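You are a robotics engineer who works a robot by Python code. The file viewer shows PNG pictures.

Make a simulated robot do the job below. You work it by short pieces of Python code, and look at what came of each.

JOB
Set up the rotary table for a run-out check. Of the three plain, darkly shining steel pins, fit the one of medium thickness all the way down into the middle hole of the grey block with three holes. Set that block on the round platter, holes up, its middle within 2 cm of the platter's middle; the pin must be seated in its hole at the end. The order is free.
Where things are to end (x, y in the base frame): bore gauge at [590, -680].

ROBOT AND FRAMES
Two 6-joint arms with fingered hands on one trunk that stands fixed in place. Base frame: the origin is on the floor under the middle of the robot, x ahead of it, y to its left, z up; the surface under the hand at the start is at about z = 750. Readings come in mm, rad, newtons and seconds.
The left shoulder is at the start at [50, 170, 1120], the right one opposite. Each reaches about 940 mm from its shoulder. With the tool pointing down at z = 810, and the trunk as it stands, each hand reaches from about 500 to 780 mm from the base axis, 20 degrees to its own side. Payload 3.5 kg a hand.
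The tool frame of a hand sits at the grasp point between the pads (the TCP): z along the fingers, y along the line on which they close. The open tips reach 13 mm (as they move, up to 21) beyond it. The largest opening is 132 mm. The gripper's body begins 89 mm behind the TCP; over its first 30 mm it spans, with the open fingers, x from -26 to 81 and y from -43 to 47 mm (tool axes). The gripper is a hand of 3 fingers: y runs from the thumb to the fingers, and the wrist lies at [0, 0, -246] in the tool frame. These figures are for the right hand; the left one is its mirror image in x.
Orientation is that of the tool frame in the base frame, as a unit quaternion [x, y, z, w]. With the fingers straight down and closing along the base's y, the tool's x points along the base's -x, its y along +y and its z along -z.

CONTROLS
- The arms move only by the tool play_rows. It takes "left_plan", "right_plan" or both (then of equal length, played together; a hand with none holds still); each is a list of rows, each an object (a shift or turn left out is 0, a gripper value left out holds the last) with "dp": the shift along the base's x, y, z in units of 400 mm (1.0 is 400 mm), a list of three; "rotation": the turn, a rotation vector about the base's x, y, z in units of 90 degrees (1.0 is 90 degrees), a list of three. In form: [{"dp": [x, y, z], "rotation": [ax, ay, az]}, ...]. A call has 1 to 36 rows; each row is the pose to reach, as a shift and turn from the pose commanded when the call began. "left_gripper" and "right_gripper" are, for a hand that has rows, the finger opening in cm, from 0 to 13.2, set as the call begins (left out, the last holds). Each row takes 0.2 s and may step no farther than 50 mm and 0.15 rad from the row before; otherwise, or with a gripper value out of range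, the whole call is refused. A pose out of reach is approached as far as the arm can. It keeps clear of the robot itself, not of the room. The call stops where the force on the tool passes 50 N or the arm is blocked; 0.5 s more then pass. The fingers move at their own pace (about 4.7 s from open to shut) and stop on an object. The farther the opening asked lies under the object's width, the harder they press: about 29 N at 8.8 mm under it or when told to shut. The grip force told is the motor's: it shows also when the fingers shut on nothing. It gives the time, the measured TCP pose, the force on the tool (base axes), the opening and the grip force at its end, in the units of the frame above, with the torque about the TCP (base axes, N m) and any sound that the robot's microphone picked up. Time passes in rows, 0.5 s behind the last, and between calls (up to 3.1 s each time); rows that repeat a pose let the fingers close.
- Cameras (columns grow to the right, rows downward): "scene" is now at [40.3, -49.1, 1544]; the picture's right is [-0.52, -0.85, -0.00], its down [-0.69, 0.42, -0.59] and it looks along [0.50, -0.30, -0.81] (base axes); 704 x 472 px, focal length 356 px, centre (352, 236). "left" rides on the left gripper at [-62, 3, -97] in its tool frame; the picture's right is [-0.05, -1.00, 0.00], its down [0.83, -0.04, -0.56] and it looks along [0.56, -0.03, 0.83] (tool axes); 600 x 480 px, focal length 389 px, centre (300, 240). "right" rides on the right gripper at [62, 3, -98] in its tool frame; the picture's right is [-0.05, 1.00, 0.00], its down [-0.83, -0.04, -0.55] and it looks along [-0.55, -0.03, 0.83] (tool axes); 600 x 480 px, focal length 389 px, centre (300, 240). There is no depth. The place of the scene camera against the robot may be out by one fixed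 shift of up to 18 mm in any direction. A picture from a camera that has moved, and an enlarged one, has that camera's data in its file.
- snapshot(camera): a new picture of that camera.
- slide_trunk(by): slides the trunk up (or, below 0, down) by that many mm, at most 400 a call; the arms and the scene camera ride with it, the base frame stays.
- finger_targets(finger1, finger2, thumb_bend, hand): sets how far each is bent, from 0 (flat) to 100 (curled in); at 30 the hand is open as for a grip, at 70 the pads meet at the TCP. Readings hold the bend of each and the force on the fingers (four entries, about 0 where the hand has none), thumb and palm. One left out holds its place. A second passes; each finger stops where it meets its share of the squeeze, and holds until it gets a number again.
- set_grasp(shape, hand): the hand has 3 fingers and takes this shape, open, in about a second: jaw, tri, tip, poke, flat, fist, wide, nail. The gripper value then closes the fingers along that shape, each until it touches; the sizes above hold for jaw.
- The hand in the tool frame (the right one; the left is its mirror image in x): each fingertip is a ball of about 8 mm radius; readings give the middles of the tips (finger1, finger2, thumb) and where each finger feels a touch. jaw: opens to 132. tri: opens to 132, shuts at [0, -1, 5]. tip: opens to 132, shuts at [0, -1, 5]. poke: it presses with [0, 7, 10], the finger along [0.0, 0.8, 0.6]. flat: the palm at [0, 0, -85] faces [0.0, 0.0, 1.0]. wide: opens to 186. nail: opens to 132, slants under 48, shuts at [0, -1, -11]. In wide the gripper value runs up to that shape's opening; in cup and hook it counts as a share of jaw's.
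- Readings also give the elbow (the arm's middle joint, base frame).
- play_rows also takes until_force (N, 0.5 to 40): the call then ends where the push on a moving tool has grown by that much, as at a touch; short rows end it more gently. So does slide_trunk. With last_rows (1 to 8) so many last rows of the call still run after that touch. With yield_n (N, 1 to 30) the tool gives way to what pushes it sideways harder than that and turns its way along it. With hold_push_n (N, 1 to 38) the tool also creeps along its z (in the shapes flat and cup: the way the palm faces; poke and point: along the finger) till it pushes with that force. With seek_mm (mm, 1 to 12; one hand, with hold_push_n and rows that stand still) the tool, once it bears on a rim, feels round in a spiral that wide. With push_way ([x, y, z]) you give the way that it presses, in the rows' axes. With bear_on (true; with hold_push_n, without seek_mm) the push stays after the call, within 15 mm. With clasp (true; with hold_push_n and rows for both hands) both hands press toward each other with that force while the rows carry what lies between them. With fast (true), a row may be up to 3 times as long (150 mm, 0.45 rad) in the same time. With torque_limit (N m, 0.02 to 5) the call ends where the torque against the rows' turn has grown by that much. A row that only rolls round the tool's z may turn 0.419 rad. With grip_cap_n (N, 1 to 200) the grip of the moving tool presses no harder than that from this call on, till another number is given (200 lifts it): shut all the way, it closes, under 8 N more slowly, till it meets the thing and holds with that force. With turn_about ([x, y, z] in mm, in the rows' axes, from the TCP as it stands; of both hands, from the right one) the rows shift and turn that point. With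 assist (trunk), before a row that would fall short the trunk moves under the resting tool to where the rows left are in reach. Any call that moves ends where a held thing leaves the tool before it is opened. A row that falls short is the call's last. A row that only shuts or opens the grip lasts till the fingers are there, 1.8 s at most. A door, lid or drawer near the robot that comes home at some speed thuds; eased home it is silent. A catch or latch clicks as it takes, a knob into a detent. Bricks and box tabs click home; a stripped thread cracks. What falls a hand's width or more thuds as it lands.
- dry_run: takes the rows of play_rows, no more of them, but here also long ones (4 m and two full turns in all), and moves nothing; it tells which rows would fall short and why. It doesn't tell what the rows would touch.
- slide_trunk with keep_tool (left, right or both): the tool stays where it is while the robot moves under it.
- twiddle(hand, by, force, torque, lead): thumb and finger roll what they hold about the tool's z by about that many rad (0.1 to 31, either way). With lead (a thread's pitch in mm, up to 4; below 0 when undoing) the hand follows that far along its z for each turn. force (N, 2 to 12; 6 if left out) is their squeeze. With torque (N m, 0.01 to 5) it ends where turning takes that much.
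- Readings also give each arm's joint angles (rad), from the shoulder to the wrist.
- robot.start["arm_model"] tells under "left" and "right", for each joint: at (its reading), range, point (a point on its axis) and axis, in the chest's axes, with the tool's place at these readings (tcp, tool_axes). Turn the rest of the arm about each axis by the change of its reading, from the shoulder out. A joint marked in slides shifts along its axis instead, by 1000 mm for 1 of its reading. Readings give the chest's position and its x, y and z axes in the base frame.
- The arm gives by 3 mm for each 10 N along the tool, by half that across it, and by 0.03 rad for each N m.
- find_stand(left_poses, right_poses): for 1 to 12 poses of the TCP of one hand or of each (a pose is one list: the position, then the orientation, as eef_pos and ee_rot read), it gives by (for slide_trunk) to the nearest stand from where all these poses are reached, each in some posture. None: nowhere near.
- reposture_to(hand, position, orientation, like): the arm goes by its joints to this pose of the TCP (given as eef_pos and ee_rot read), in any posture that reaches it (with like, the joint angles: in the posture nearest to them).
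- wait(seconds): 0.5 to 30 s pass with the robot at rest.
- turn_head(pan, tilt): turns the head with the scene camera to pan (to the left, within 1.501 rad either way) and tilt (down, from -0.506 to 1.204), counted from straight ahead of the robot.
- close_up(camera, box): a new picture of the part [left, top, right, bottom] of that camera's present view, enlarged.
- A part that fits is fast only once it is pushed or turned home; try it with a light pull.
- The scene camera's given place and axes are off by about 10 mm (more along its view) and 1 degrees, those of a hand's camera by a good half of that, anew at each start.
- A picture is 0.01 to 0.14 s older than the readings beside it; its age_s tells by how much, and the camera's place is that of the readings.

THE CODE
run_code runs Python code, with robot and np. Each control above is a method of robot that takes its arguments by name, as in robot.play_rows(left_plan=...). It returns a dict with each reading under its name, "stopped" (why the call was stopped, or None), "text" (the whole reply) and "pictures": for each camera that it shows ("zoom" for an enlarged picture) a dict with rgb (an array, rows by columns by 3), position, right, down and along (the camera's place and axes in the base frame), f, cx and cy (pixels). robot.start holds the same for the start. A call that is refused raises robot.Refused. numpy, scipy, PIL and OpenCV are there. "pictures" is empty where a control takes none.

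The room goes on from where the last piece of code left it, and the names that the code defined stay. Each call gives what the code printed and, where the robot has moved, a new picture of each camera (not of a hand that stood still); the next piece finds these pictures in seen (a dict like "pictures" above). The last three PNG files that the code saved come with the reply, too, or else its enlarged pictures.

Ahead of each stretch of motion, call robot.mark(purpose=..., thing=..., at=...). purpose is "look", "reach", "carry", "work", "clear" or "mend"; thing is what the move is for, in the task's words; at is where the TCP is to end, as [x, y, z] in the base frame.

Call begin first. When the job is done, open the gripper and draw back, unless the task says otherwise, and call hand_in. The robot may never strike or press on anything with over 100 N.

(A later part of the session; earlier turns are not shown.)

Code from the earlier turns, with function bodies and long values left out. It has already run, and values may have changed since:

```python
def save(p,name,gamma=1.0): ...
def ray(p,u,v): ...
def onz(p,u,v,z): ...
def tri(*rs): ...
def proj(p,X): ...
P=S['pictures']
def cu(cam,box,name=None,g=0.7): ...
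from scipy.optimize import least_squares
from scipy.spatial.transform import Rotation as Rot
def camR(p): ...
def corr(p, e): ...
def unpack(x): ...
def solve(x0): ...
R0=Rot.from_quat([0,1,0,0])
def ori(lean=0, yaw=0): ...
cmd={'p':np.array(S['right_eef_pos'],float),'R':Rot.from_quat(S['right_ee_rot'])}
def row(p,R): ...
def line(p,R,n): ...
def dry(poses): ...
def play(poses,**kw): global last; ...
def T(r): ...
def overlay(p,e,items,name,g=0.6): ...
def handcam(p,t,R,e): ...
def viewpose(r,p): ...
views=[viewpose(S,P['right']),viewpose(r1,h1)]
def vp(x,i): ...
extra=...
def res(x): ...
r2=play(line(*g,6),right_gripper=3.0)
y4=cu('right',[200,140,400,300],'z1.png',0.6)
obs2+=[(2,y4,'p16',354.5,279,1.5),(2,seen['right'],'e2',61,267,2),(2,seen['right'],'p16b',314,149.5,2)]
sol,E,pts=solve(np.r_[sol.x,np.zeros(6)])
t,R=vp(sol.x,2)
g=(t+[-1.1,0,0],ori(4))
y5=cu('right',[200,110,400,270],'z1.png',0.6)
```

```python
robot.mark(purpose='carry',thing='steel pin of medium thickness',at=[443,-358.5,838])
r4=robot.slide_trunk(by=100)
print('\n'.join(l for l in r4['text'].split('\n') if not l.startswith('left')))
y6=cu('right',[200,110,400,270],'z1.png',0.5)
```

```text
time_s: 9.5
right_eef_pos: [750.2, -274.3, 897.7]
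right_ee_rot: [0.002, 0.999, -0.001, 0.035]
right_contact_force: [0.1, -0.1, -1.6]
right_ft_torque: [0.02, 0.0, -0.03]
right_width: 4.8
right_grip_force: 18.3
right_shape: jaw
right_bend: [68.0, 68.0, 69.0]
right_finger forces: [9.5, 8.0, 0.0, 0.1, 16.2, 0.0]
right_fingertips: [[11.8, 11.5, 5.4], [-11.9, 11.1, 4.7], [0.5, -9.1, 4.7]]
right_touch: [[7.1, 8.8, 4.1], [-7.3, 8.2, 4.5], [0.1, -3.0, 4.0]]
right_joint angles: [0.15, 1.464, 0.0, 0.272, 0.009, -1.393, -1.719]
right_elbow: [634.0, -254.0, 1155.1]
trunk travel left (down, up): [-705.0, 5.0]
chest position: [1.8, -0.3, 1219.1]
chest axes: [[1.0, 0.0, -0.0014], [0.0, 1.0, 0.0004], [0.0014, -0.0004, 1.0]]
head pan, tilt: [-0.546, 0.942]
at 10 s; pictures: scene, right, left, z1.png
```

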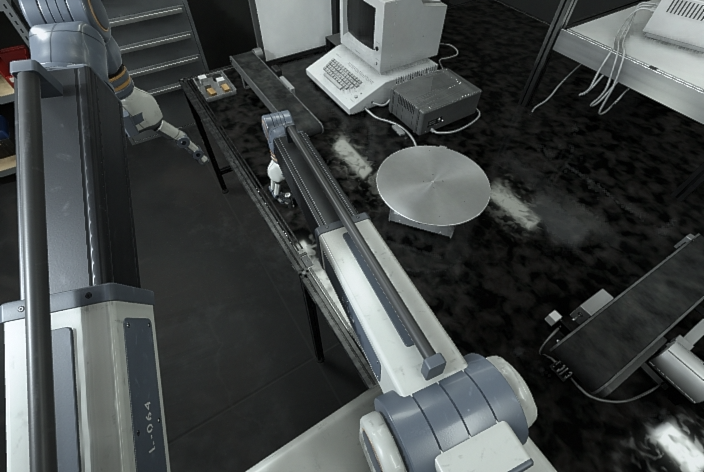

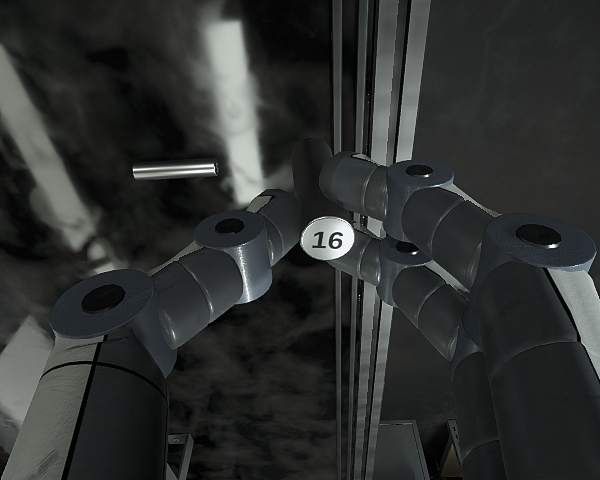

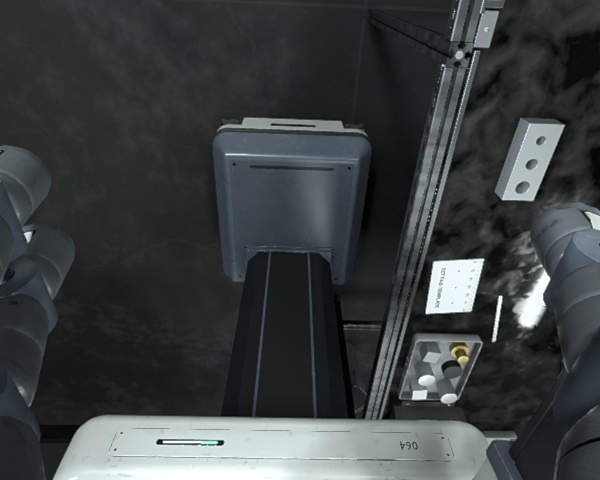

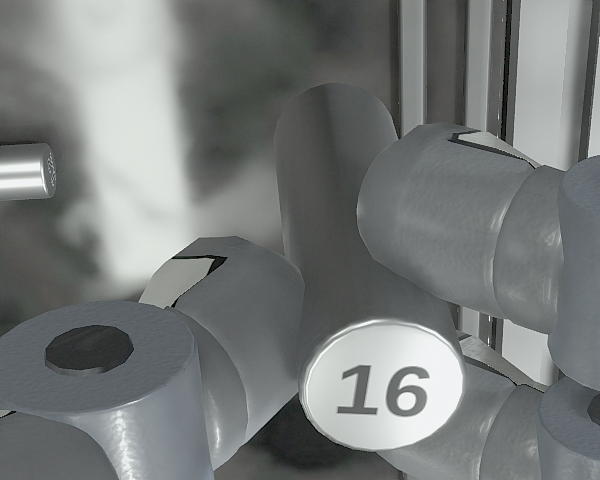

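```python
def avg(cam,box,n=4):
    ps=[cu(cam,box) for _ in range(n)]; q=dict(ps[-1]); q['rgb']=np.mean([p['rgb'].astype(float) for p in ps],0); return q
y7=avg('right',[235,130,405,266]); save(y7,'z1.png',0.5)
y8=avg('scene',[245,165,335,225]); save(y8,'z2.png',0.5)
print(y7['f'],y7['cx'],y7['cy'])
I=Rot.identity();O=np.zeros(3)
def atdepth(q,u,v,dep):
    o,d=ray(q,u,v); return o+d*dep/(d@q['along'])
def pinpose(p,top,w,bot,L=54.3):
    q=handcam(p,O,I,E['right']); a=atdepth(q,*top,16*q['f']/w*0.99)
    o,d=ray(q,*bot); b_=d@(a-o); s=b_+np.sqrt(b_**2-(a-o)@(a-o)+L*L); b=o+s*d
    ax=(b-a)/L; return a,b,np.degrees(ax[:2]),16*q['f']/((b-o)@q['along'])
print(pinpose(y5,(365,383),166,(343,132)))
print(pinpose(y6,(382,384),166,(336,140)))
```

```text
1373.7 229.4 388.2
(array([-1.05,  3.4 , -6.82]), array([ 2.69,  2.93, 47.34]), array([ 3.95, -0.49]), np.float64(121.14081811720393))
(array([-1.23,  5.01, -6.87]), array([ 1.66,  1.96, 47.26]), array([ 3.05, -3.21]), np.float64(120.71646019553607))
at 10 s; pictures: z1.png, z2.png
```

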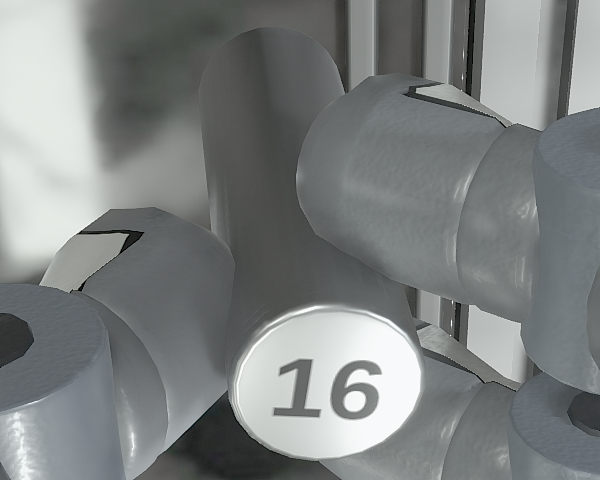

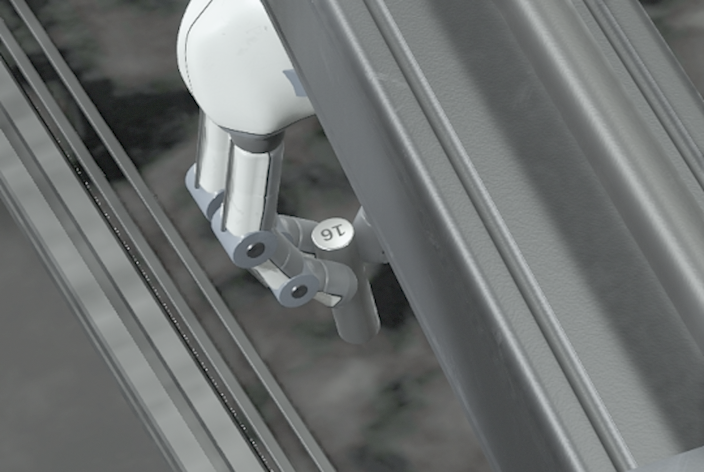

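```python
pa,pb,_,_=pinpose(y7,(326.5,382),195.5,(271.5,94)); print(pa,pb)
def upright(pa,pb,Rb):
    ax=Rb.apply((pb-pa)/np.linalg.norm(pb-pa)); c=np.cross(ax,[0,0,-1])
    return Rot.from_rotvec(c/np.linalg.norm(c)*np.arcsin(np.linalg.norm(c)))*Rb
cmd['p']=viewpose(r4,y6)[0]; print(cmd['p'])
Rh=upright(pa,pb,ori(4)); ph=pts['h16']+[0,0,14]-Rh.apply(pb); print(ph,(Rh*R0.inv()).as_rotvec(degrees=True))
path=line(ph,Rh,13); tx=dry(path); print(tx)
if 'every row' in tx:
    robot.mark(purpose='carry',thing='steel pin of medium thickness',at=np.round(ph,1).tolist())
    r5=play(path)
    y9=avg('right',[235,90,455,266]); save(y9,'z1.png',0.8)
    h5=robot.snapshot(camera='right')['pictures']['right']
    y10=avg('left',[490,110,590,210]); save(y10,'z2.png',0.7)
```

```text
[-1.22  5.05 -7.01] [ 1.73  1.94 47.12]
[ 750.11 -273.61  897.32]
[ 442.15 -360.78  839.46] [ 3.29 -3.12 -0.11]
every row is in reach
right fingertips at the last pose, as now bent (base frame): [[430.0, -349.0, 835.0], [454.0, -350.0, 836.0], [442.0, -370.0, 836.0]]
time_s: 12.6
right_eef_pos: [440.4, -362.1, 840.5]
right_ee_rot: [0.002, 0.999, 0.026, 0.027]
right_contact_force: [-0.3, 0.8, -0.8]
right_ft_torque: [-0.03, 0.01, 0.01]
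right_width: 5.1
right_grip_force: 18.2
right_shape: jaw
right_bend: [68.0, 69.0, 69.0]
right_finger forces: [9.7, 8.7, 0.0, 0.0, 16.7, 0.1]
right_fingertips: [[11.8, 11.5, 5.4], [-11.9, 11.1, 4.7], [0.5, -9.1, 4.7]]
right_touch: [[7.3, 8.0, 5.4], [-5.9, 7.2, 4.2], [-0.9, -2.9, 4.2]]
right_joint angles: [0.496, 1.272, 0.0, 0.028, 0.075, -1.251, -2.086]
right_elbow: [344.4, -328.6, 1117.2]
right joints allow a turn about the tool's z of: [5.061, -0.873]
trunk travel left (down, up): [-705.0, 5.0]
chest position: [1.9, 0.7, 1218.9]
chest axes: [[1.0, 0.0, -0.0009], [0.0, 1.0, 0.0005], [0.0009, -0.0005, 1.0]]
head pan, tilt: [-0.546, 0.942]
at 13 s; pictures: scene, right, z1.png, z2.png
```

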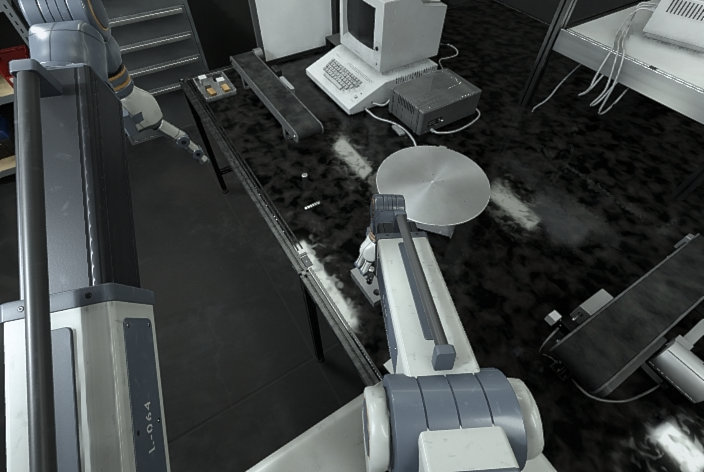

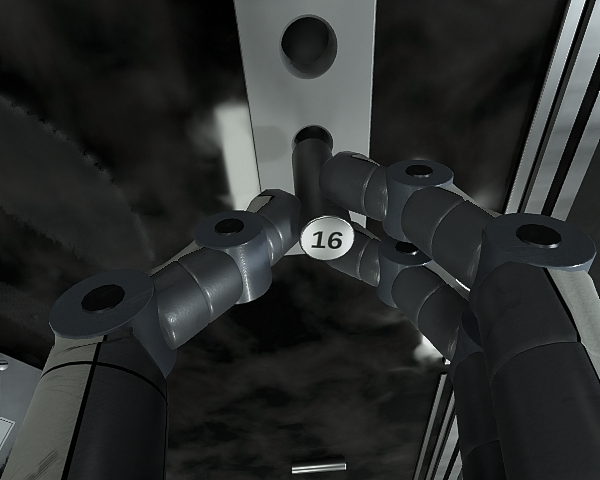

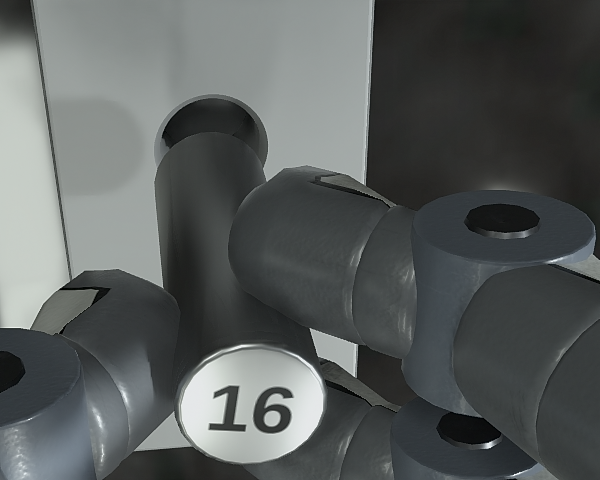

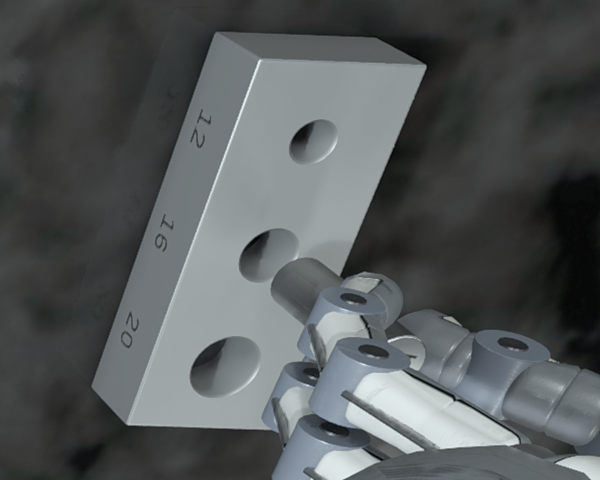

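```python
y11=avg('right',[265,115,365,195]); save(y11,'z1.png',0.7)
views.append(viewpose(r5,y9))
obs2+=[(3,y9,'h16',211.5,149,1.5),(3,h5,'h20',308.5,47.3,0.7)]
obs2+=[('left',y10,n,u,v,4) for n,u,v in(('tpp',260,59),('tpm',426,65),('tmp',128,425),('bpp',216,33),('bpm',377,38),('bmp',92,386),('h12',313.5,141.5),('h16',269,255),('h20',225,367))]
sol,E,pts=solve(np.r_[sol.x,np.zeros(6)])
t,R=vp(sol.x,3); print('tool',t,(R*R0.inv()).as_rotvec(degrees=True))
pa,pb,an,w=pinpose(y9,(250.5,404),151,(209,183)); print(pa,pb,an,w)
A,B=t+R.apply(pa),t+R.apply(pb); print('top-hole',A-pts['h16'],'bottom-hole',B-pts['h16'])
q=handcam(y11,t,R,np.zeros(6))
overlay(q,E['right'],[(B,8,A-B),(pts['h16'],9.1,[0,0,1])],'z2.png')
overlay(y10,E['left'],[(B,8,A-B),(A,8,A-B),(pts['h16'],9.1,[0,0,1])],'z3.png')
```

```text
cost 22.07862276527486 187
scene [-7.56 -1.98 -6.83] [1.58 0.73 0.14]
right [-1.99  1.68 -0.96] [-0.44 -0.28  0.1 ]
left [-4.56  3.78 14.22] [0.64 0.54 0.87]
zt,zp,Lp,bx,by,ba,bl,bw,bh,h1,h3 [ 751.73  879.66   53.65  443.22 -356.27    0.    119.3    49.29   27.23
   36.13   38.04] deg 0.1456265527700409 
sd [1.16 1.47 0.55 0.68 0.65 0.   0.51 0.41 0.66 0.29 0.27]
pc [ 591.89 -683.94  879.66]
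p16 [ 750.08 -271.28  805.38]
p20 [ 900.9  -390.17  805.38]
e1 [ 799.44 -335.18  757.73]
e2 [ 799.55 -391.51  757.73]
h16 [ 443.22 -356.27  778.95]
sd p16 [0.81 0.57]
tool [ 441.19 -362.04  840.4 ] [ 2.98 -3.09 -0.19]
[-1.21  4.86 -6.97] [ 1.5   1.79 47.18] [ 2.87 -3.24] 109.72113897415485
top-hole [-1.18 -1.28 68.71] bottom-hole [-0.98 -1.52 14.41]
at 13 s; pictures: z1.png, z2.png, z3.png
```

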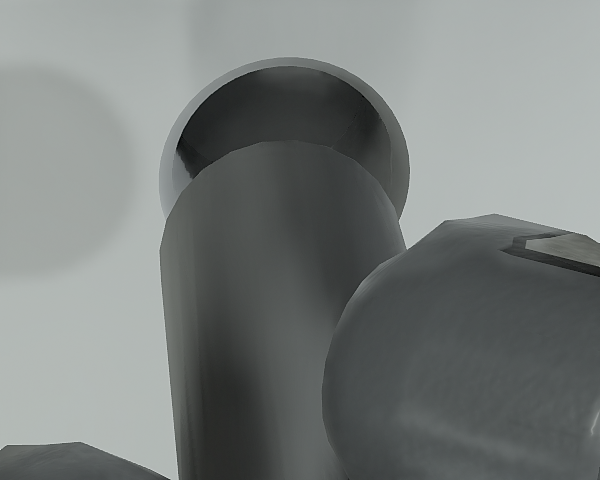

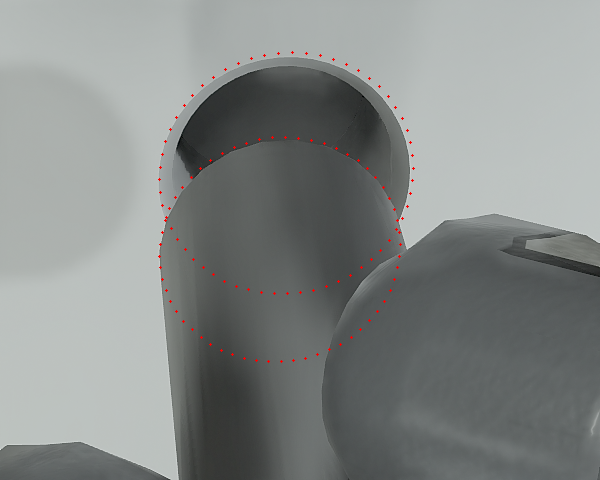

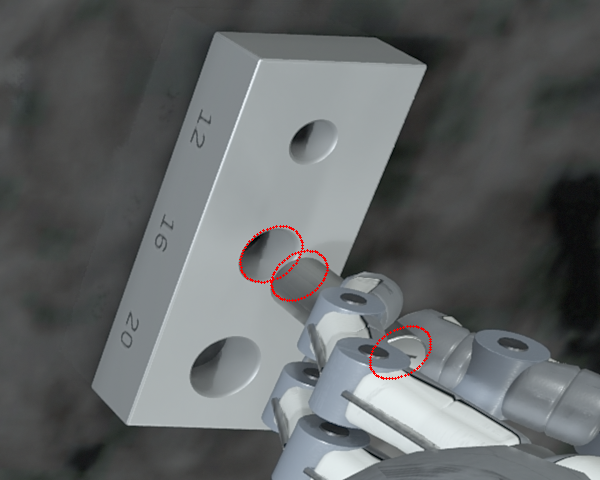

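```python
cmd['p']=t.copy(); t_h=t.copy()
path=[(t+[0.7,1.0,-2],cmd['R'])]+[(t+[1.1,1.5,-z],cmd['R']) for z in (6,10,13,16,19,23,27,31,34,37,40,42,44,46)]
robot.mark(purpose='carry',thing='steel pin into the middle hole of the grey block',at=np.round(t+[1.1,1.5,-40],1).tolist())
r6=play(path,until_force=6)
y12=avg('right',[235,90,455,266]); save(y12,'z1.png',0.8)
y13=avg('left',[490,110,590,210]); save(y13,'z2.png',0.7)
```

```text
time_s: 15.8
right_eef_pos: [442.4, -360.8, 804.1]
right_ee_rot: [0.003, 0.999, 0.029, 0.028]
right_contact_force: [0.8, -0.7, -0.2]
right_ft_torque: [-0.01, 0.03, -0.02]
right_width: 5.8
right_grip_force: 18.1
right_shape: jaw
right_bend: [68.0, 69.0, 69.0]
right_finger forces: [11.0, 10.0, 0.0, 0.1, 18.2, 0.0]
right_fingertips: [[11.8, 11.5, 5.4], [-11.9, 11.1, 4.7], [0.2, -7.9, 2.9]]
right_touch: [[6.3, 9.6, 5.5], [-7.5, 7.2, 4.6], [-0.3, -2.5, 3.9]]
right_joint angles: [0.496, 1.197, 0.0, 0.042, 0.086, -1.178, -2.093]
right_elbow: [348.3, -330.2, 1086.2]
right joints allow a turn about the tool's z of: [5.061, -0.873]
trunk travel left (down, up): [-704.0, 6.0]
chest position: [1.9, 0.7, 1218.8]
chest axes: [[1.0, 0.0, -0.0009], [0.0, 1.0, 0.0005], [0.0009, -0.0005, 1.0]]
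head pan, tilt: [-0.546, 0.942]
stopped in row 13 (right hand): the force on the tool changed by as much as was asked; the commanded pose now lies on the row's line, as far along as the tool got
at 16 s; pictures: scene, right, z1.png, z2.png
```

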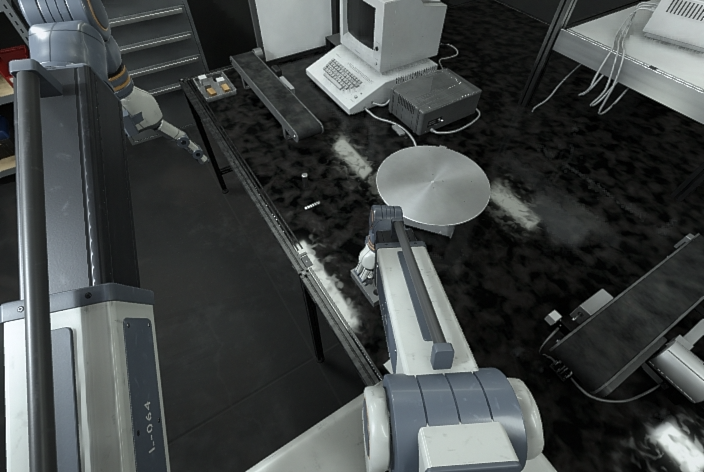

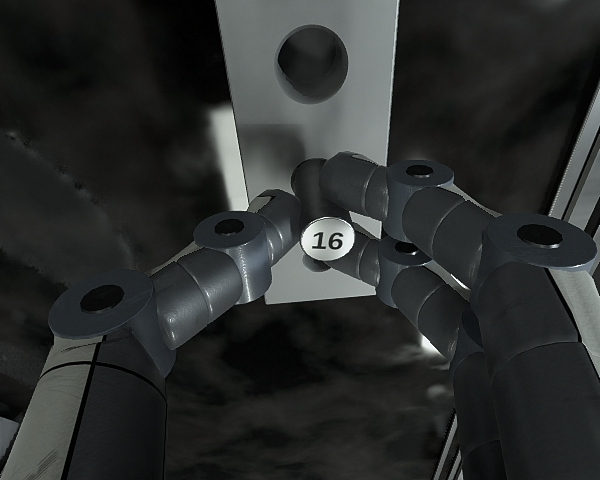

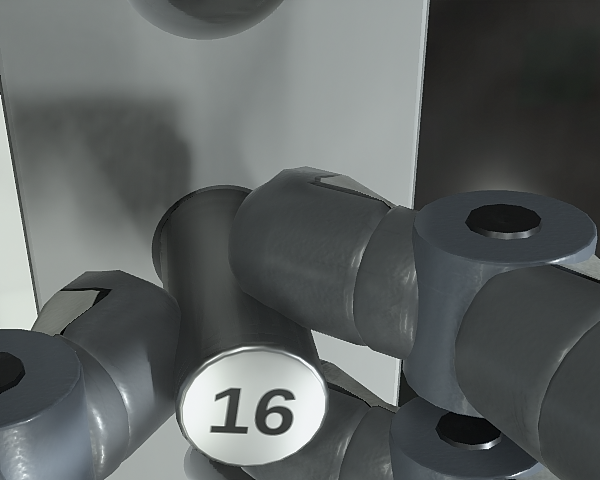

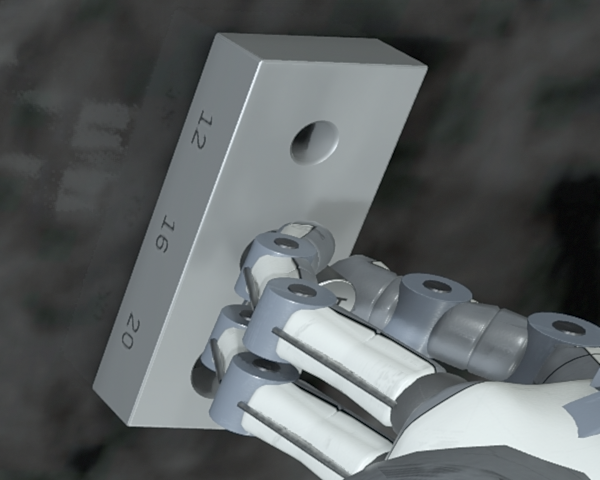

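```python
y14=avg('right',[255,20,370,112],8); save(y14,'z1.png',0.45)
t6,R6=viewpose(r6,y14); print(t6)
q=handcam(y14,t6,R6,np.zeros(6))
overlay(q,E['right'],[(pts['h20'],11.3,[0,0,1]),(pts['h20']-[0,0,22],10.4,[0,0,1])],'z2.png',0.45)
```

```text
[ 442.55 -360.34  804.73]
at 16 s; pictures: z1.png, z2.png
```

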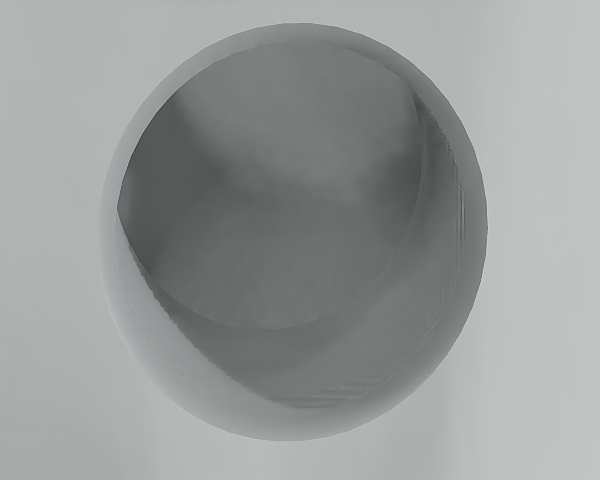

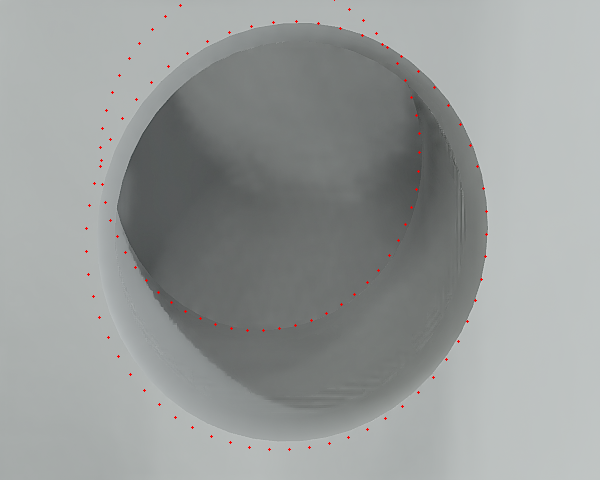

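```python
cmd['p']=t6.copy(); cmd['R']=Rh
robot.mark(purpose='clear',thing='steel pin of medium thickness',at=np.round(t6,1).tolist())
r7=play([(cmd['p'],cmd['R'])],right_gripper=7.0)
y15=avg('right',[235,110,425,262]); save(y15,'z1.png',0.8)
y16=avg('left',[490,110,590,210]); save(y16,'z2.png',0.7)
for l in (12,13,14,15):
    print(l,dry([([442.3,-356.3,772],ori(l)),([446,-360,795],ori(l)),([470,-420,900],ori(l,-10)),([520,-550,935],ori(l,-28)),([591,-682,925],ori(l,-43)),([591,-682,896],ori(l,-43))]))
```

```text
time_s: 17.3
right_eef_pos: [442.3, -360.7, 804.2]
right_ee_rot: [0.003, 0.999, 0.029, 0.028]
right_contact_force: [1.1, 0.5, 0.1]
right_mean force: [0.27, -0.03, 0.32]
right_ft_torque: [0.0, 0.0, 0.02]
right_width: 68.9
right_grip_force: 0.1
right_shape: jaw
right_bend: [49.0, 49.0, 49.0]
right_finger forces: [0.0, 0.0, 0.0, 0.0, 0.0, 0.1]
right_fingertips: [[12.2, 41.7, 5.1], [-13.0, 43.0, 4.5], [-0.1, -44.5, 4.1]]
right_joint angles: [0.496, 1.197, 0.0, 0.042, 0.086, -1.178, -2.093]
right_elbow: [347.4, -329.3, 1087.5]
right joints allow a turn about the tool's z of: [5.061, -0.873]
trunk travel left (down, up): [-704.0, 6.0]
chest position: [1.8, 0.7, 1218.9]
chest axes: [[1.0, 0.0, -0.0008], [0.0, 1.0, 0.0005], [0.0008, -0.0005, 1.0]]
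head pan, tilt: [-0.546, 0.942]
12 every row is in reach
right fingertips at the last pose, as now bent (base frame): [[612.0, -644.0, 888.0], [630.0, -659.0, 892.0], [561.0, -714.0, 891.0]]
13 every row is in reach
right fingertips at the last pose, as now bent (base frame): [[612.0, -644.0, 887.0], [630.0, -659.0, 893.0], [561.0, -714.0, 891.0]]
14 every row is in reach
right fingertips at the last pose, as now bent (base frame): [[612.0, -644.0, 887.0], [630.0, -659.0, 893.0], [562.0, -714.0, 891.0]]
15 every row is in reach
right fingertips at the last pose, as now bent (base frame): [[612.0, -644.0, 887.0], [630.0, -659.0, 893.0], [562.0, -714.0, 891.0]]
at 17 s; pictures: scene, right, z1.png, z2.png
```

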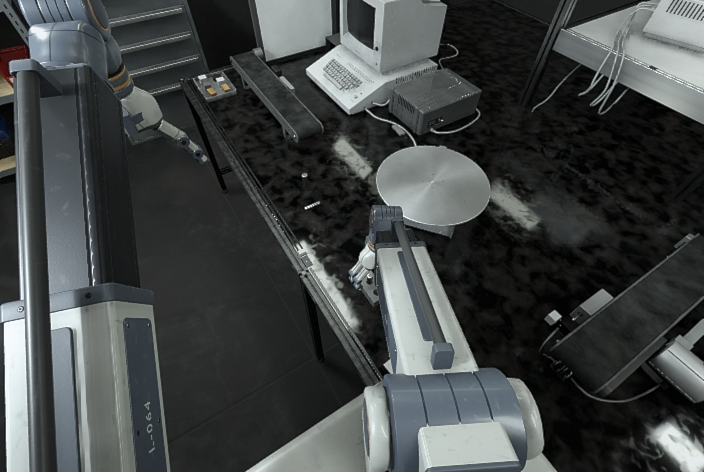

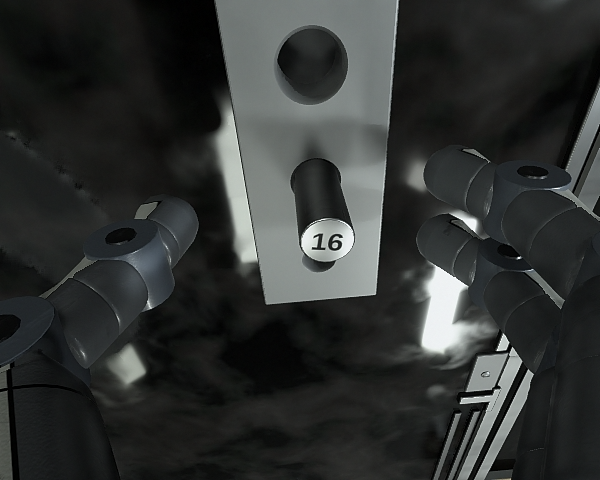

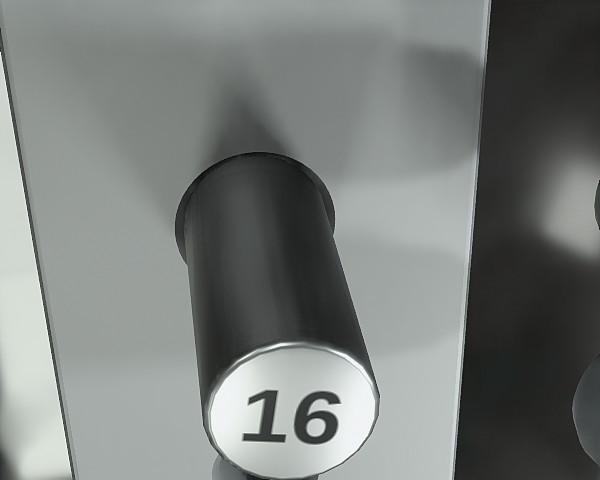

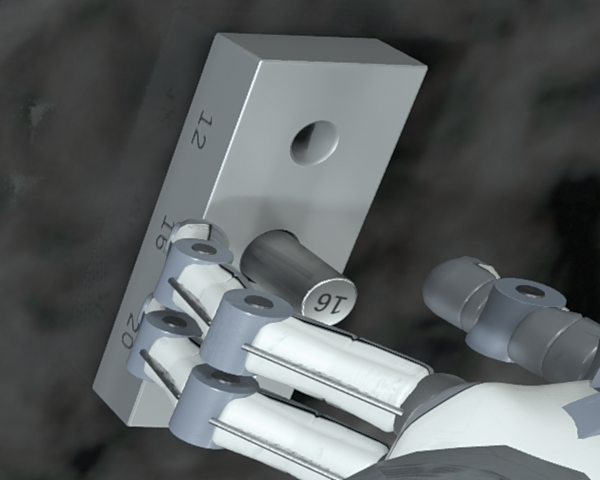

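```python
gb=np.array([442.3,-356.4,771.5])
path=line(gb,ori(14),6); tx=dry(path); print(tx)
if 'every row' in tx:
    robot.mark(purpose='reach',thing='grey block with three holes',at=gb.tolist())
    r8=play(path)
    if not r8['stopped']:
        r9=play([(cmd['p'],cmd['R'])]*2,right_gripper=3.6,grip_cap_n=200)
        y16=avg('left',[490,110,590,210]); save(y16,'z2.png',0.7)
```

```text
every row is in reach
right fingertips at the last pose, as now bent (base frame): [[432.0, -314.0, 763.0], [455.0, -313.0, 768.0], [443.0, -400.0, 766.0]]
time_s: 19.4
right_eef_pos: [442.2, -356.3, 770.6]
right_ee_rot: [0.002, 0.992, 0.0, 0.122]
right_contact_force: [0.8, -0.4, -0.4]
right_ft_torque: [-0.02, 0.01, 0.02]
right_width: 69.0
right_grip_force: 0.0
right_shape: jaw
right_bend: [49.0, 49.0, 49.0]
right_finger forces: [0.0, 0.0, 0.0, 0.0, 0.0, 0.0]
right_fingertips: [[12.2, 41.7, 5.1], [-13.0, 43.0, 4.5], [-0.1, -44.5, 4.1]]
right_joint angles: [0.511, 1.07, 0.0, 0.014, 0.159, -0.862, -2.169]
right_elbow: [306.1, -312.9, 1059.1]
right joints allow a turn about the tool's z of: [5.061, -0.698]
trunk travel left (down, up): [-704.0, 6.0]
chest position: [1.8, 0.7, 1218.9]
chest axes: [[1.0, 0.0, -0.0008], [0.0, 1.0, 0.0005], [0.0008, -0.0005, 1.0]]
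head pan, tilt: [-0.546, 0.942]
time_s: 20.6
right_eef_pos: [442.4, -355.3, 769.7]
right_ee_rot: [0.001, 0.992, 0.001, 0.122]
right_contact_force: [-0.6, -0.4, -1.5]
right_mean force: [-0.29, 0.63, -0.09]
right_ft_torque: [0.06, -0.01, 0.03]
right_width: 44.5
right_grip_force: 28.6
right_shape: jaw
right_bend: [56.0, 56.0, 57.0]
right_finger forces: [13.5, 14.0, 0.1, 0.0, 26.9, 0.0]
right_fingertips: [[12.1, 31.1, 5.0], [-11.6, 30.4, 4.4], [-0.2, -29.6, 3.6]]
right_touch: [[12.2, 26.2, 5.6], [-11.7, 26.2, 5.1], [-0.1, -24.8, 4.3]]
right_joint angles: [0.511, 1.07, 0.0, 0.014, 0.159, -0.862, -2.171]
right_elbow: [305.2, -314.6, 1059.3]
right joints allow a turn about the tool's z of: [5.061, -0.698]
trunk travel left (down, up): [-704.0, 6.0]
chest position: [1.7, 0.8, 1218.9]
chest axes: [[1.0, 0.0, -0.0007], [0.0, 1.0, 0.0004], [0.0007, -0.0004, 1.0]]
head pan, tilt: [-0.546, 0.942]
at 21 s; pictures: scene, right, z2.png
```

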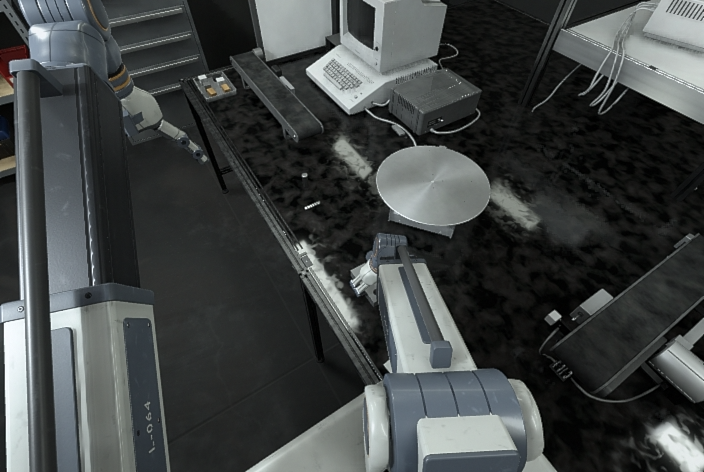

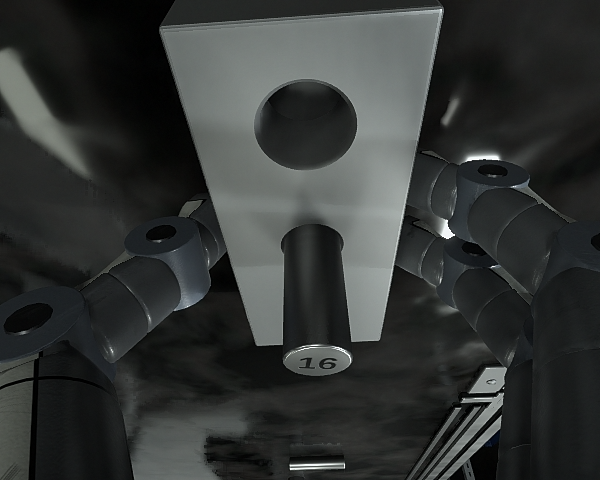

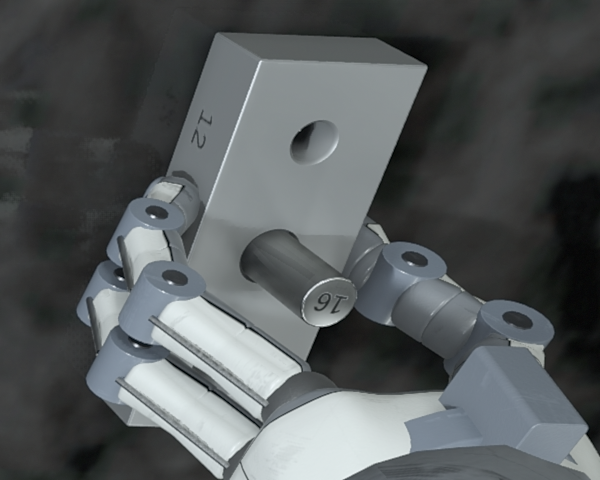

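```python
q0=handcam(P['right'],*vp(sol.x,0),E['right'])
print('platter radius',[np.linalg.norm(onz(q0,u,v,879.7)-pts['pc']).round(1) for u,v in((320,270),(70,75),(180,384),(250,138))])
Rp=ori(14,-42)
t9=viewpose(r9,seen['right'])[0]; print(t9); cmd['p']=0.5*(t9+gb)
off=ori(14).inv().apply(np.array([443.3,-356.3,751.7])-cmd['p'])  # block's bottom middle in tool frame
place=np.array([591.5,-683.3,879.7])-Rp.apply(off); print(place)
def bez(Ps,R,n):
    from math import comb
    Ps=[cmd['p']]+[np.array(p,float) for p in Ps]; m=len(Ps)-1
    u=np.linspace(0,1,400); C=sum(comb(m,k)*((1-u)**(m-k)*u**k)[:,None]*Ps[k] for k in range(m+1))
    s=np.r_[0,np.cumsum(np.linalg.norm(np.diff(C,axis=0),axis=1))]; s/=s[-1]
    rv=(R*cmd['R'].inv()).as_rotvec(); out=[]
    for i in range(1,n+1):
        a=(1-np.cos(np.pi*i/n))/2; b=a*a*(3-2*a)
        out.append((np.array([np.interp(a,s,C[:,k]) for k in range(3)]),Rot.from_rotvec(b*rv)*cmd['R']))
    return out
path=bez([[462,-366,900],[510,-420,1010],place+[0,0,22]],Rp,22)
for p,R in path:
    print(p,'arm',np.linalg.norm(p+R.apply([0,0,-246])-[51,-169,1219.5]).round(),'rim gap',(np.linalg.norm(p[:2]-pts['pc'][:2])-150-66).round(),'above',(p[2]-19-880).round())
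print(dry(path+[(place-[0,0,6],Rp)]))
```

```text
platter radius [np.float64(174.2), np.float64(175.0), np.float64(173.0), np.float64(174.9)]
[ 442.   -355.82  770.31]
[ 590.77 -682.39  898.91]
[ 442.52 -356.3   773.26] arm 434.0 rim gap 144.0 above -126.0
[ 443.64 -356.91  780.25] arm 432.0 rim gap 143.0 above -119.0
[ 445.63 -358.14  791.71] arm 429.0 rim gap 141.0 above -107.0
[ 448.63 -360.31  807.31] arm 425.0 rim gap 138.0 above -92.0
[ 452.87 -363.97  826.56] arm 422.0 rim gap 133.0 above -72.0
[ 458.61 -369.91  848.72] arm 422.0 rim gap 125.0 above -50.0
[ 466.16 -379.21  872.65] arm 424.0 rim gap 114.0 above -26.0
[ 475.71 -393.1   896.65] arm 433.0 rim gap 97.0 above -2.0
[ 487.18 -412.51  918.33] arm 447.0 rim gap 75.0 above 19.0
[ 499.98 -437.24  935.34] arm 468.0 rim gap 47.0 above 36.0
[ 513.17 -465.75  946.44] arm 492.0 rim gap 16.0 above 47.0
[ 525.97 -496.03  952.  ] arm 519.0 rim gap -17.0 above 53.0
[ 537.91 -526.42  953.16] arm 546.0 rim gap -49.0 above 54.0
[ 548.78 -555.75  951.2 ] arm 572.0 rim gap -81.0 above 52.0
[ 558.48 -583.18  947.26] arm 597.0 rim gap -110.0 above 48.0
[ 566.96 -608.08  942.23] arm 619.0 rim gap -136.0 above 43.0
[ 574.18 -629.95  936.84] arm 639.0 rim gap -159.0 above 38.0
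[ 580.12 -648.39  931.69] arm 656.0 rim gap -179.0 above 33.0
[ 584.77 -663.08  927.23] arm 670.0 rim gap -194.0 above 28.0
[ 588.1  -673.75  923.8 ] arm 680.0 rim gap -205.0 above 25.0
[ 590.1  -680.22  921.64] arm 686.0 rim gap -212.0 above 23.0
[ 590.77 -682.39  920.91] arm 688.0 rim gap -214.0 above 22.0
every row is in reach
right fingertips at the last pose, as now bent (base frame): [[604.0, -652.0, 885.0], [621.0, -668.0, 890.0], [571.0, -705.0, 888.0]]
at 21 s; pictures: scene
```

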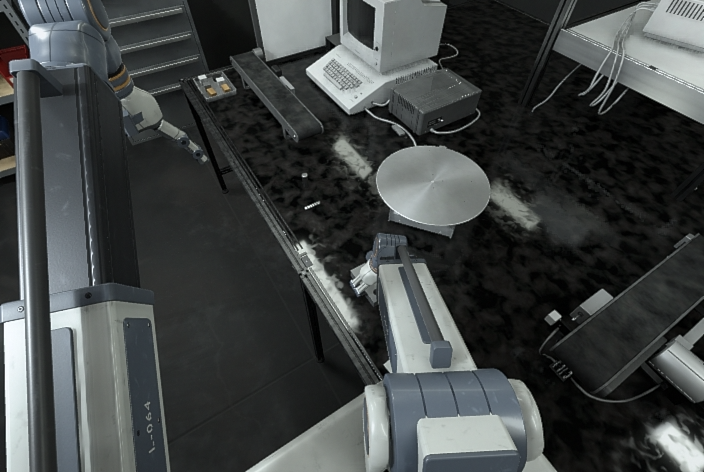

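```python
robot.mark(purpose='carry',thing='grey block with the pin, onto the round platter',at=np.round(place,1).tolist())
r10=play(path)
y17=avg('scene',[370,135,500,235]); save(y17,'z1.png',0.9)
```

```text
time_s: 26.2
right_eef_pos: [590.3, -681.6, 920.1]
right_ee_rot: [0.356, 0.927, -0.042, 0.113]
right_contact_force: [0.8, 0.4, -12.5]
right_ft_torque: [0.01, 0.02, -0.02]
right_width: 43.9
right_grip_force: 25.8
right_shape: jaw
right_bend: [56.0, 56.0, 57.0]
right_finger forces: [11.9, 11.8, 0.1, 0.0, 23.5, 0.0]
right_fingertips: [[11.9, 30.7, 5.9], [-11.6, 31.2, 5.6], [-0.2, -29.6, 3.6]]
right_touch: [[11.9, 25.6, 5.4], [-12.4, 26.4, 5.3], [0.3, -24.4, 3.7]]
right_joint angles: [0.761, 1.487, 0.0, 0.265, 0.009, -1.244, -1.6]
right_elbow: [472.3, -571.9, 1168.1]
right joints allow a turn about the tool's z of: [4.538, -1.396]
trunk travel left (down, up): [-704.0, 6.0]
chest position: [2.9, -0.5, 1218.6]
chest axes: [[1.0, 0.0, -0.0017], [0.0, 1.0, 0.0017], [0.0017, -0.0017, 1.0]]
head pan, tilt: [-0.546, 0.942]
at 26 s; pictures: scene, right, z1.png
```

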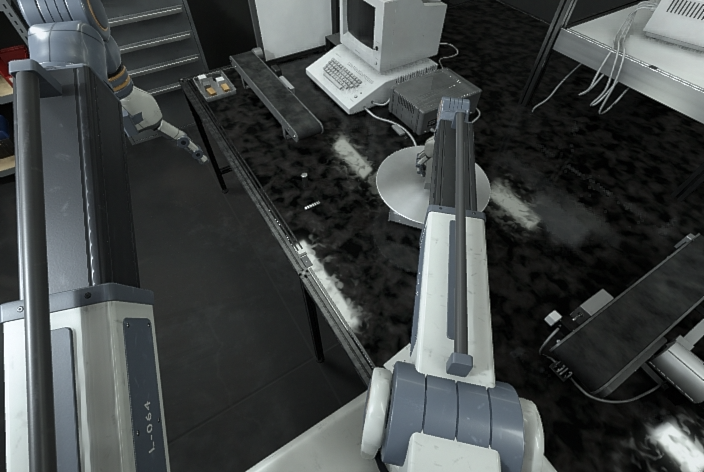

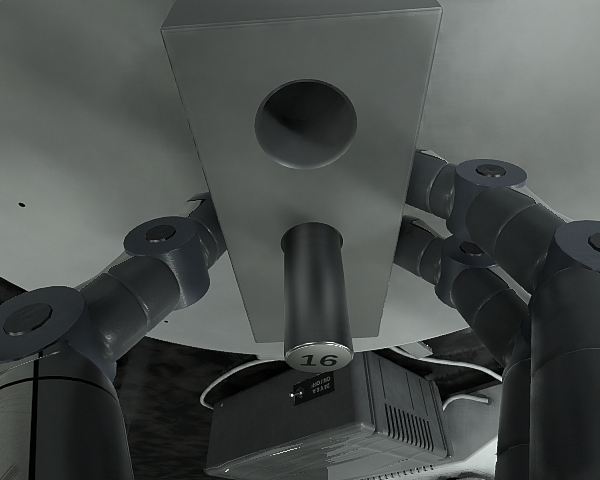

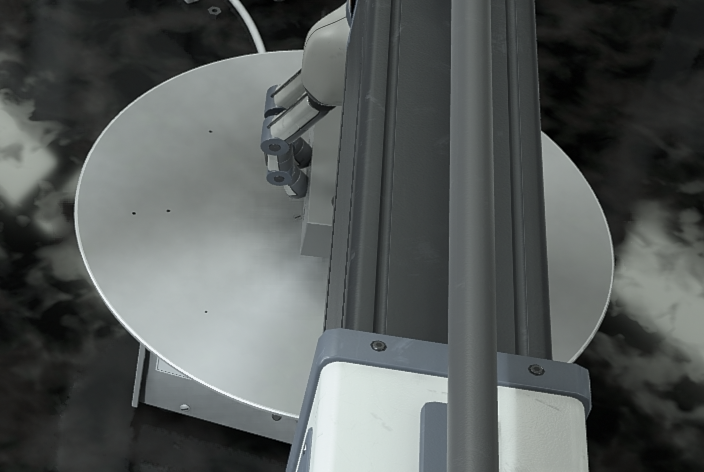

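```python
p0=cmd['p'].copy()
path=[(p0+[0.4,-0.8,-z],cmd['R']) for z in (3,8,13,17,19,21,22.5,24,25.5,27,28.5,30)]
r11=play(path,until_force=9)
```

```text
time_s: 28.9
right_eef_pos: [589.8, -683.1, 899.7]
right_ee_rot: [0.356, 0.927, -0.041, 0.113]
right_contact_force: [-0.8, -0.1, -8.4]
right_ft_torque: [0.04, -0.04, -0.02]
right_width: 44.1
right_grip_force: 26.4
right_shape: jaw
right_bend: [56.0, 56.0, 57.0]
right_finger forces: [12.1, 12.4, 0.1, 0.0, 25.7, 0.0]
right_fingertips: [[12.3, 31.2, 4.6], [-11.6, 31.3, 5.3], [-0.2, -29.6, 3.6]]
right_touch: [[12.5, 24.7, 5.1], [-12.4, 25.4, 4.5], [0.2, -25.3, 4.5]]
right_joint angles: [0.763, 1.457, 0.0, 0.269, 0.012, -1.213, -1.602]
right_elbow: [473.4, -574.4, 1152.3]
right joints allow a turn about the tool's z of: [4.538, -1.396]
trunk travel left (down, up): [-704.0, 6.0]
chest position: [2.6, -0.3, 1218.6]
chest axes: [[1.0, 0.0, -0.0014], [0.0, 1.0, 0.0015], [0.0014, -0.0015, 1.0]]
head pan, tilt: [-0.546, 0.942]
stopped in row 11 (right hand): the force on the tool changed by as much as was asked; the commanded pose now lies on the row's line, as far along as the tool got
at 29 s; pictures: scene, right
```

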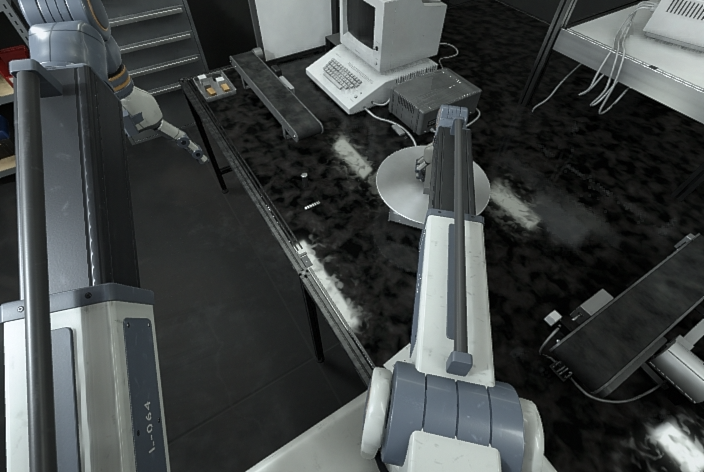

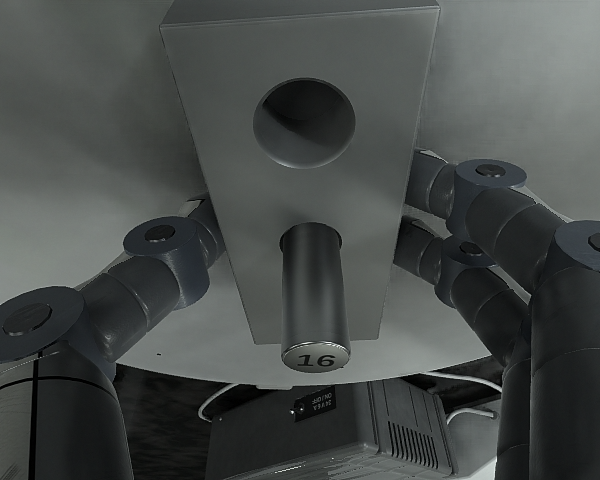

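```python
cmd['R']=Rp
back=np.array([-np.cos(np.radians(42)),np.sin(np.radians(42)),0])
end=cmd['p']+85*back+[0,0,140]
path=[(cmd['p'].copy(),Rp)]*4+bez([cmd['p']+15*back+[0,0,80],end],ori(6,-42),10)
tx=dry(path); print(tx)
if 'every row' in tx:
    robot.mark(purpose='clear',thing='grey block on the platter',at=np.round(end,1).tolist())
    r12=play(path,right_gripper=9.0)
    h12=robot.snapshot(camera='right')['pictures']['right']
    c=proj(corr(h12,E['right']),pts['pc']+[0,0,28]); print(c)
    y18=avg('right',[c[0]-125,c[1]-105,c[0]+125,c[1]+95]); save(y18,'z1.png',0.8)
```

```text
every row is in reach
right fingertips at the last pose, as now bent (base frame): [[540.0, -596.0, 1032.0], [558.0, -612.0, 1034.0], [508.0, -649.0, 1034.0]]
time_s: 34.5
right_eef_pos: [528.6, -626.8, 1037.2]
right_ee_rot: [0.357, 0.932, -0.021, 0.05]
right_contact_force: [0.8, -0.3, -0.7]
right_ft_torque: [0.0, 0.02, 0.0]
right_width: 89.0
right_grip_force: 0.1
right_shape: jaw
right_bend: [43.0, 43.0, 44.0]
right_finger forces: [0.0, 0.0, 0.0, 0.0, 0.0, 0.1]
right_fingertips: [[12.6, 53.1, 5.8], [-12.0, 53.0, 6.0], [-0.4, -53.8, 3.7]]
right_joint angles: [0.761, 1.672, 0.0, 0.216, 0.0, -1.566, -1.6]
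right_elbow: [435.8, -537.2, 1272.7]
right joints allow a turn about the tool's z of: [4.538, -1.396]
trunk travel left (down, up): [-704.0, 6.0]
chest position: [1.4, -2.5, 1218.6]
chest axes: [[1.0, 0.0, -0.0009], [0.0, 1.0, 0.0008], [0.0009, -0.0008, 1.0]]
head pan, tilt: [-0.546, 0.942]
[308.73 207.28]
at 35 s; pictures: scene, right, z1.png
```

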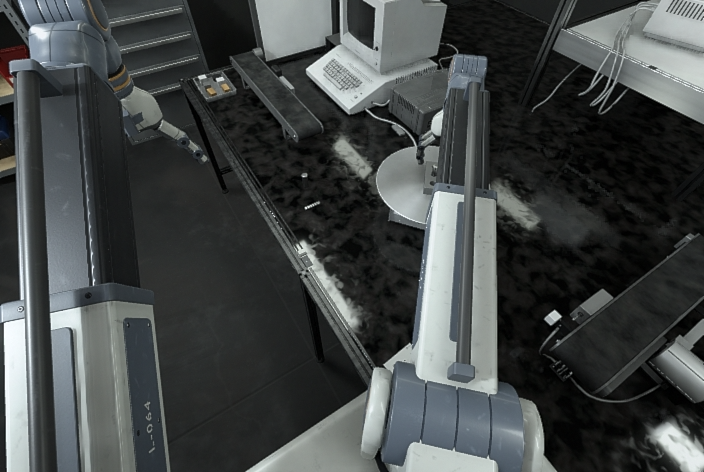

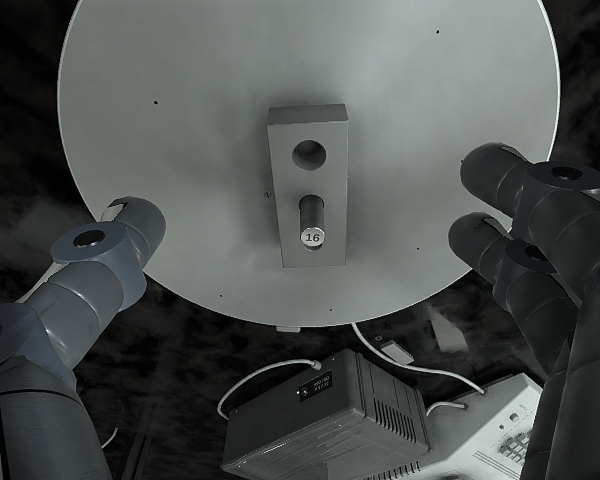

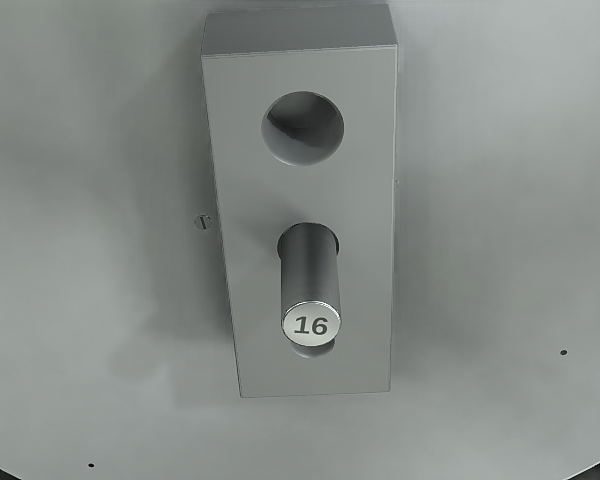

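```python
q=corr(h12,E['right']); rim=np.array([onz(q,u,v,879.7)[:2] for u,v in((57.5,85),(70,0),(541,0),(560,85),(310,327),(200,305),(430,297))])
f=least_squares(lambda c:np.linalg.norm(rim-c[:2],axis=1)-c[2],[590,-680,175]); print('platter',f.x,f.fun)
q=corr(y18,E['right']); cs=np.array([onz(q,u,v,907) for u,v in((201,56),(398,45),(390,391),(240,397))]); m=cs.mean(0); print('block',m,'off',np.linalg.norm(m[:2]-f.x[:2]))
print('pin top',tri(ray(q,311.5,324),(m,np.array([0,0,1.]))))
y19=cu('scene',[280,160,340,220],'z1.png',0.6)
```

```text
platter [ 589.01 -682.8   173.66] [-1.53  2.21 -0.55 -0.48  0.23 -0.79  0.92]
block [ 591.98 -681.48  907.  ] off 3.254718007444288
pin top (array([ 592.03, -681.42,  941.94]), [np.float64(0.07489446351293272), np.float64(0.0748944635129027)])
at 35 s; pictures: z1.png
```

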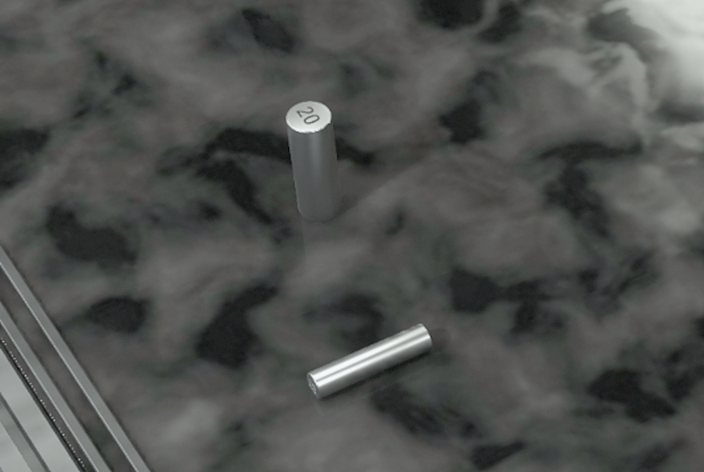

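Request:
hand_in()

```text
Handed in.
```

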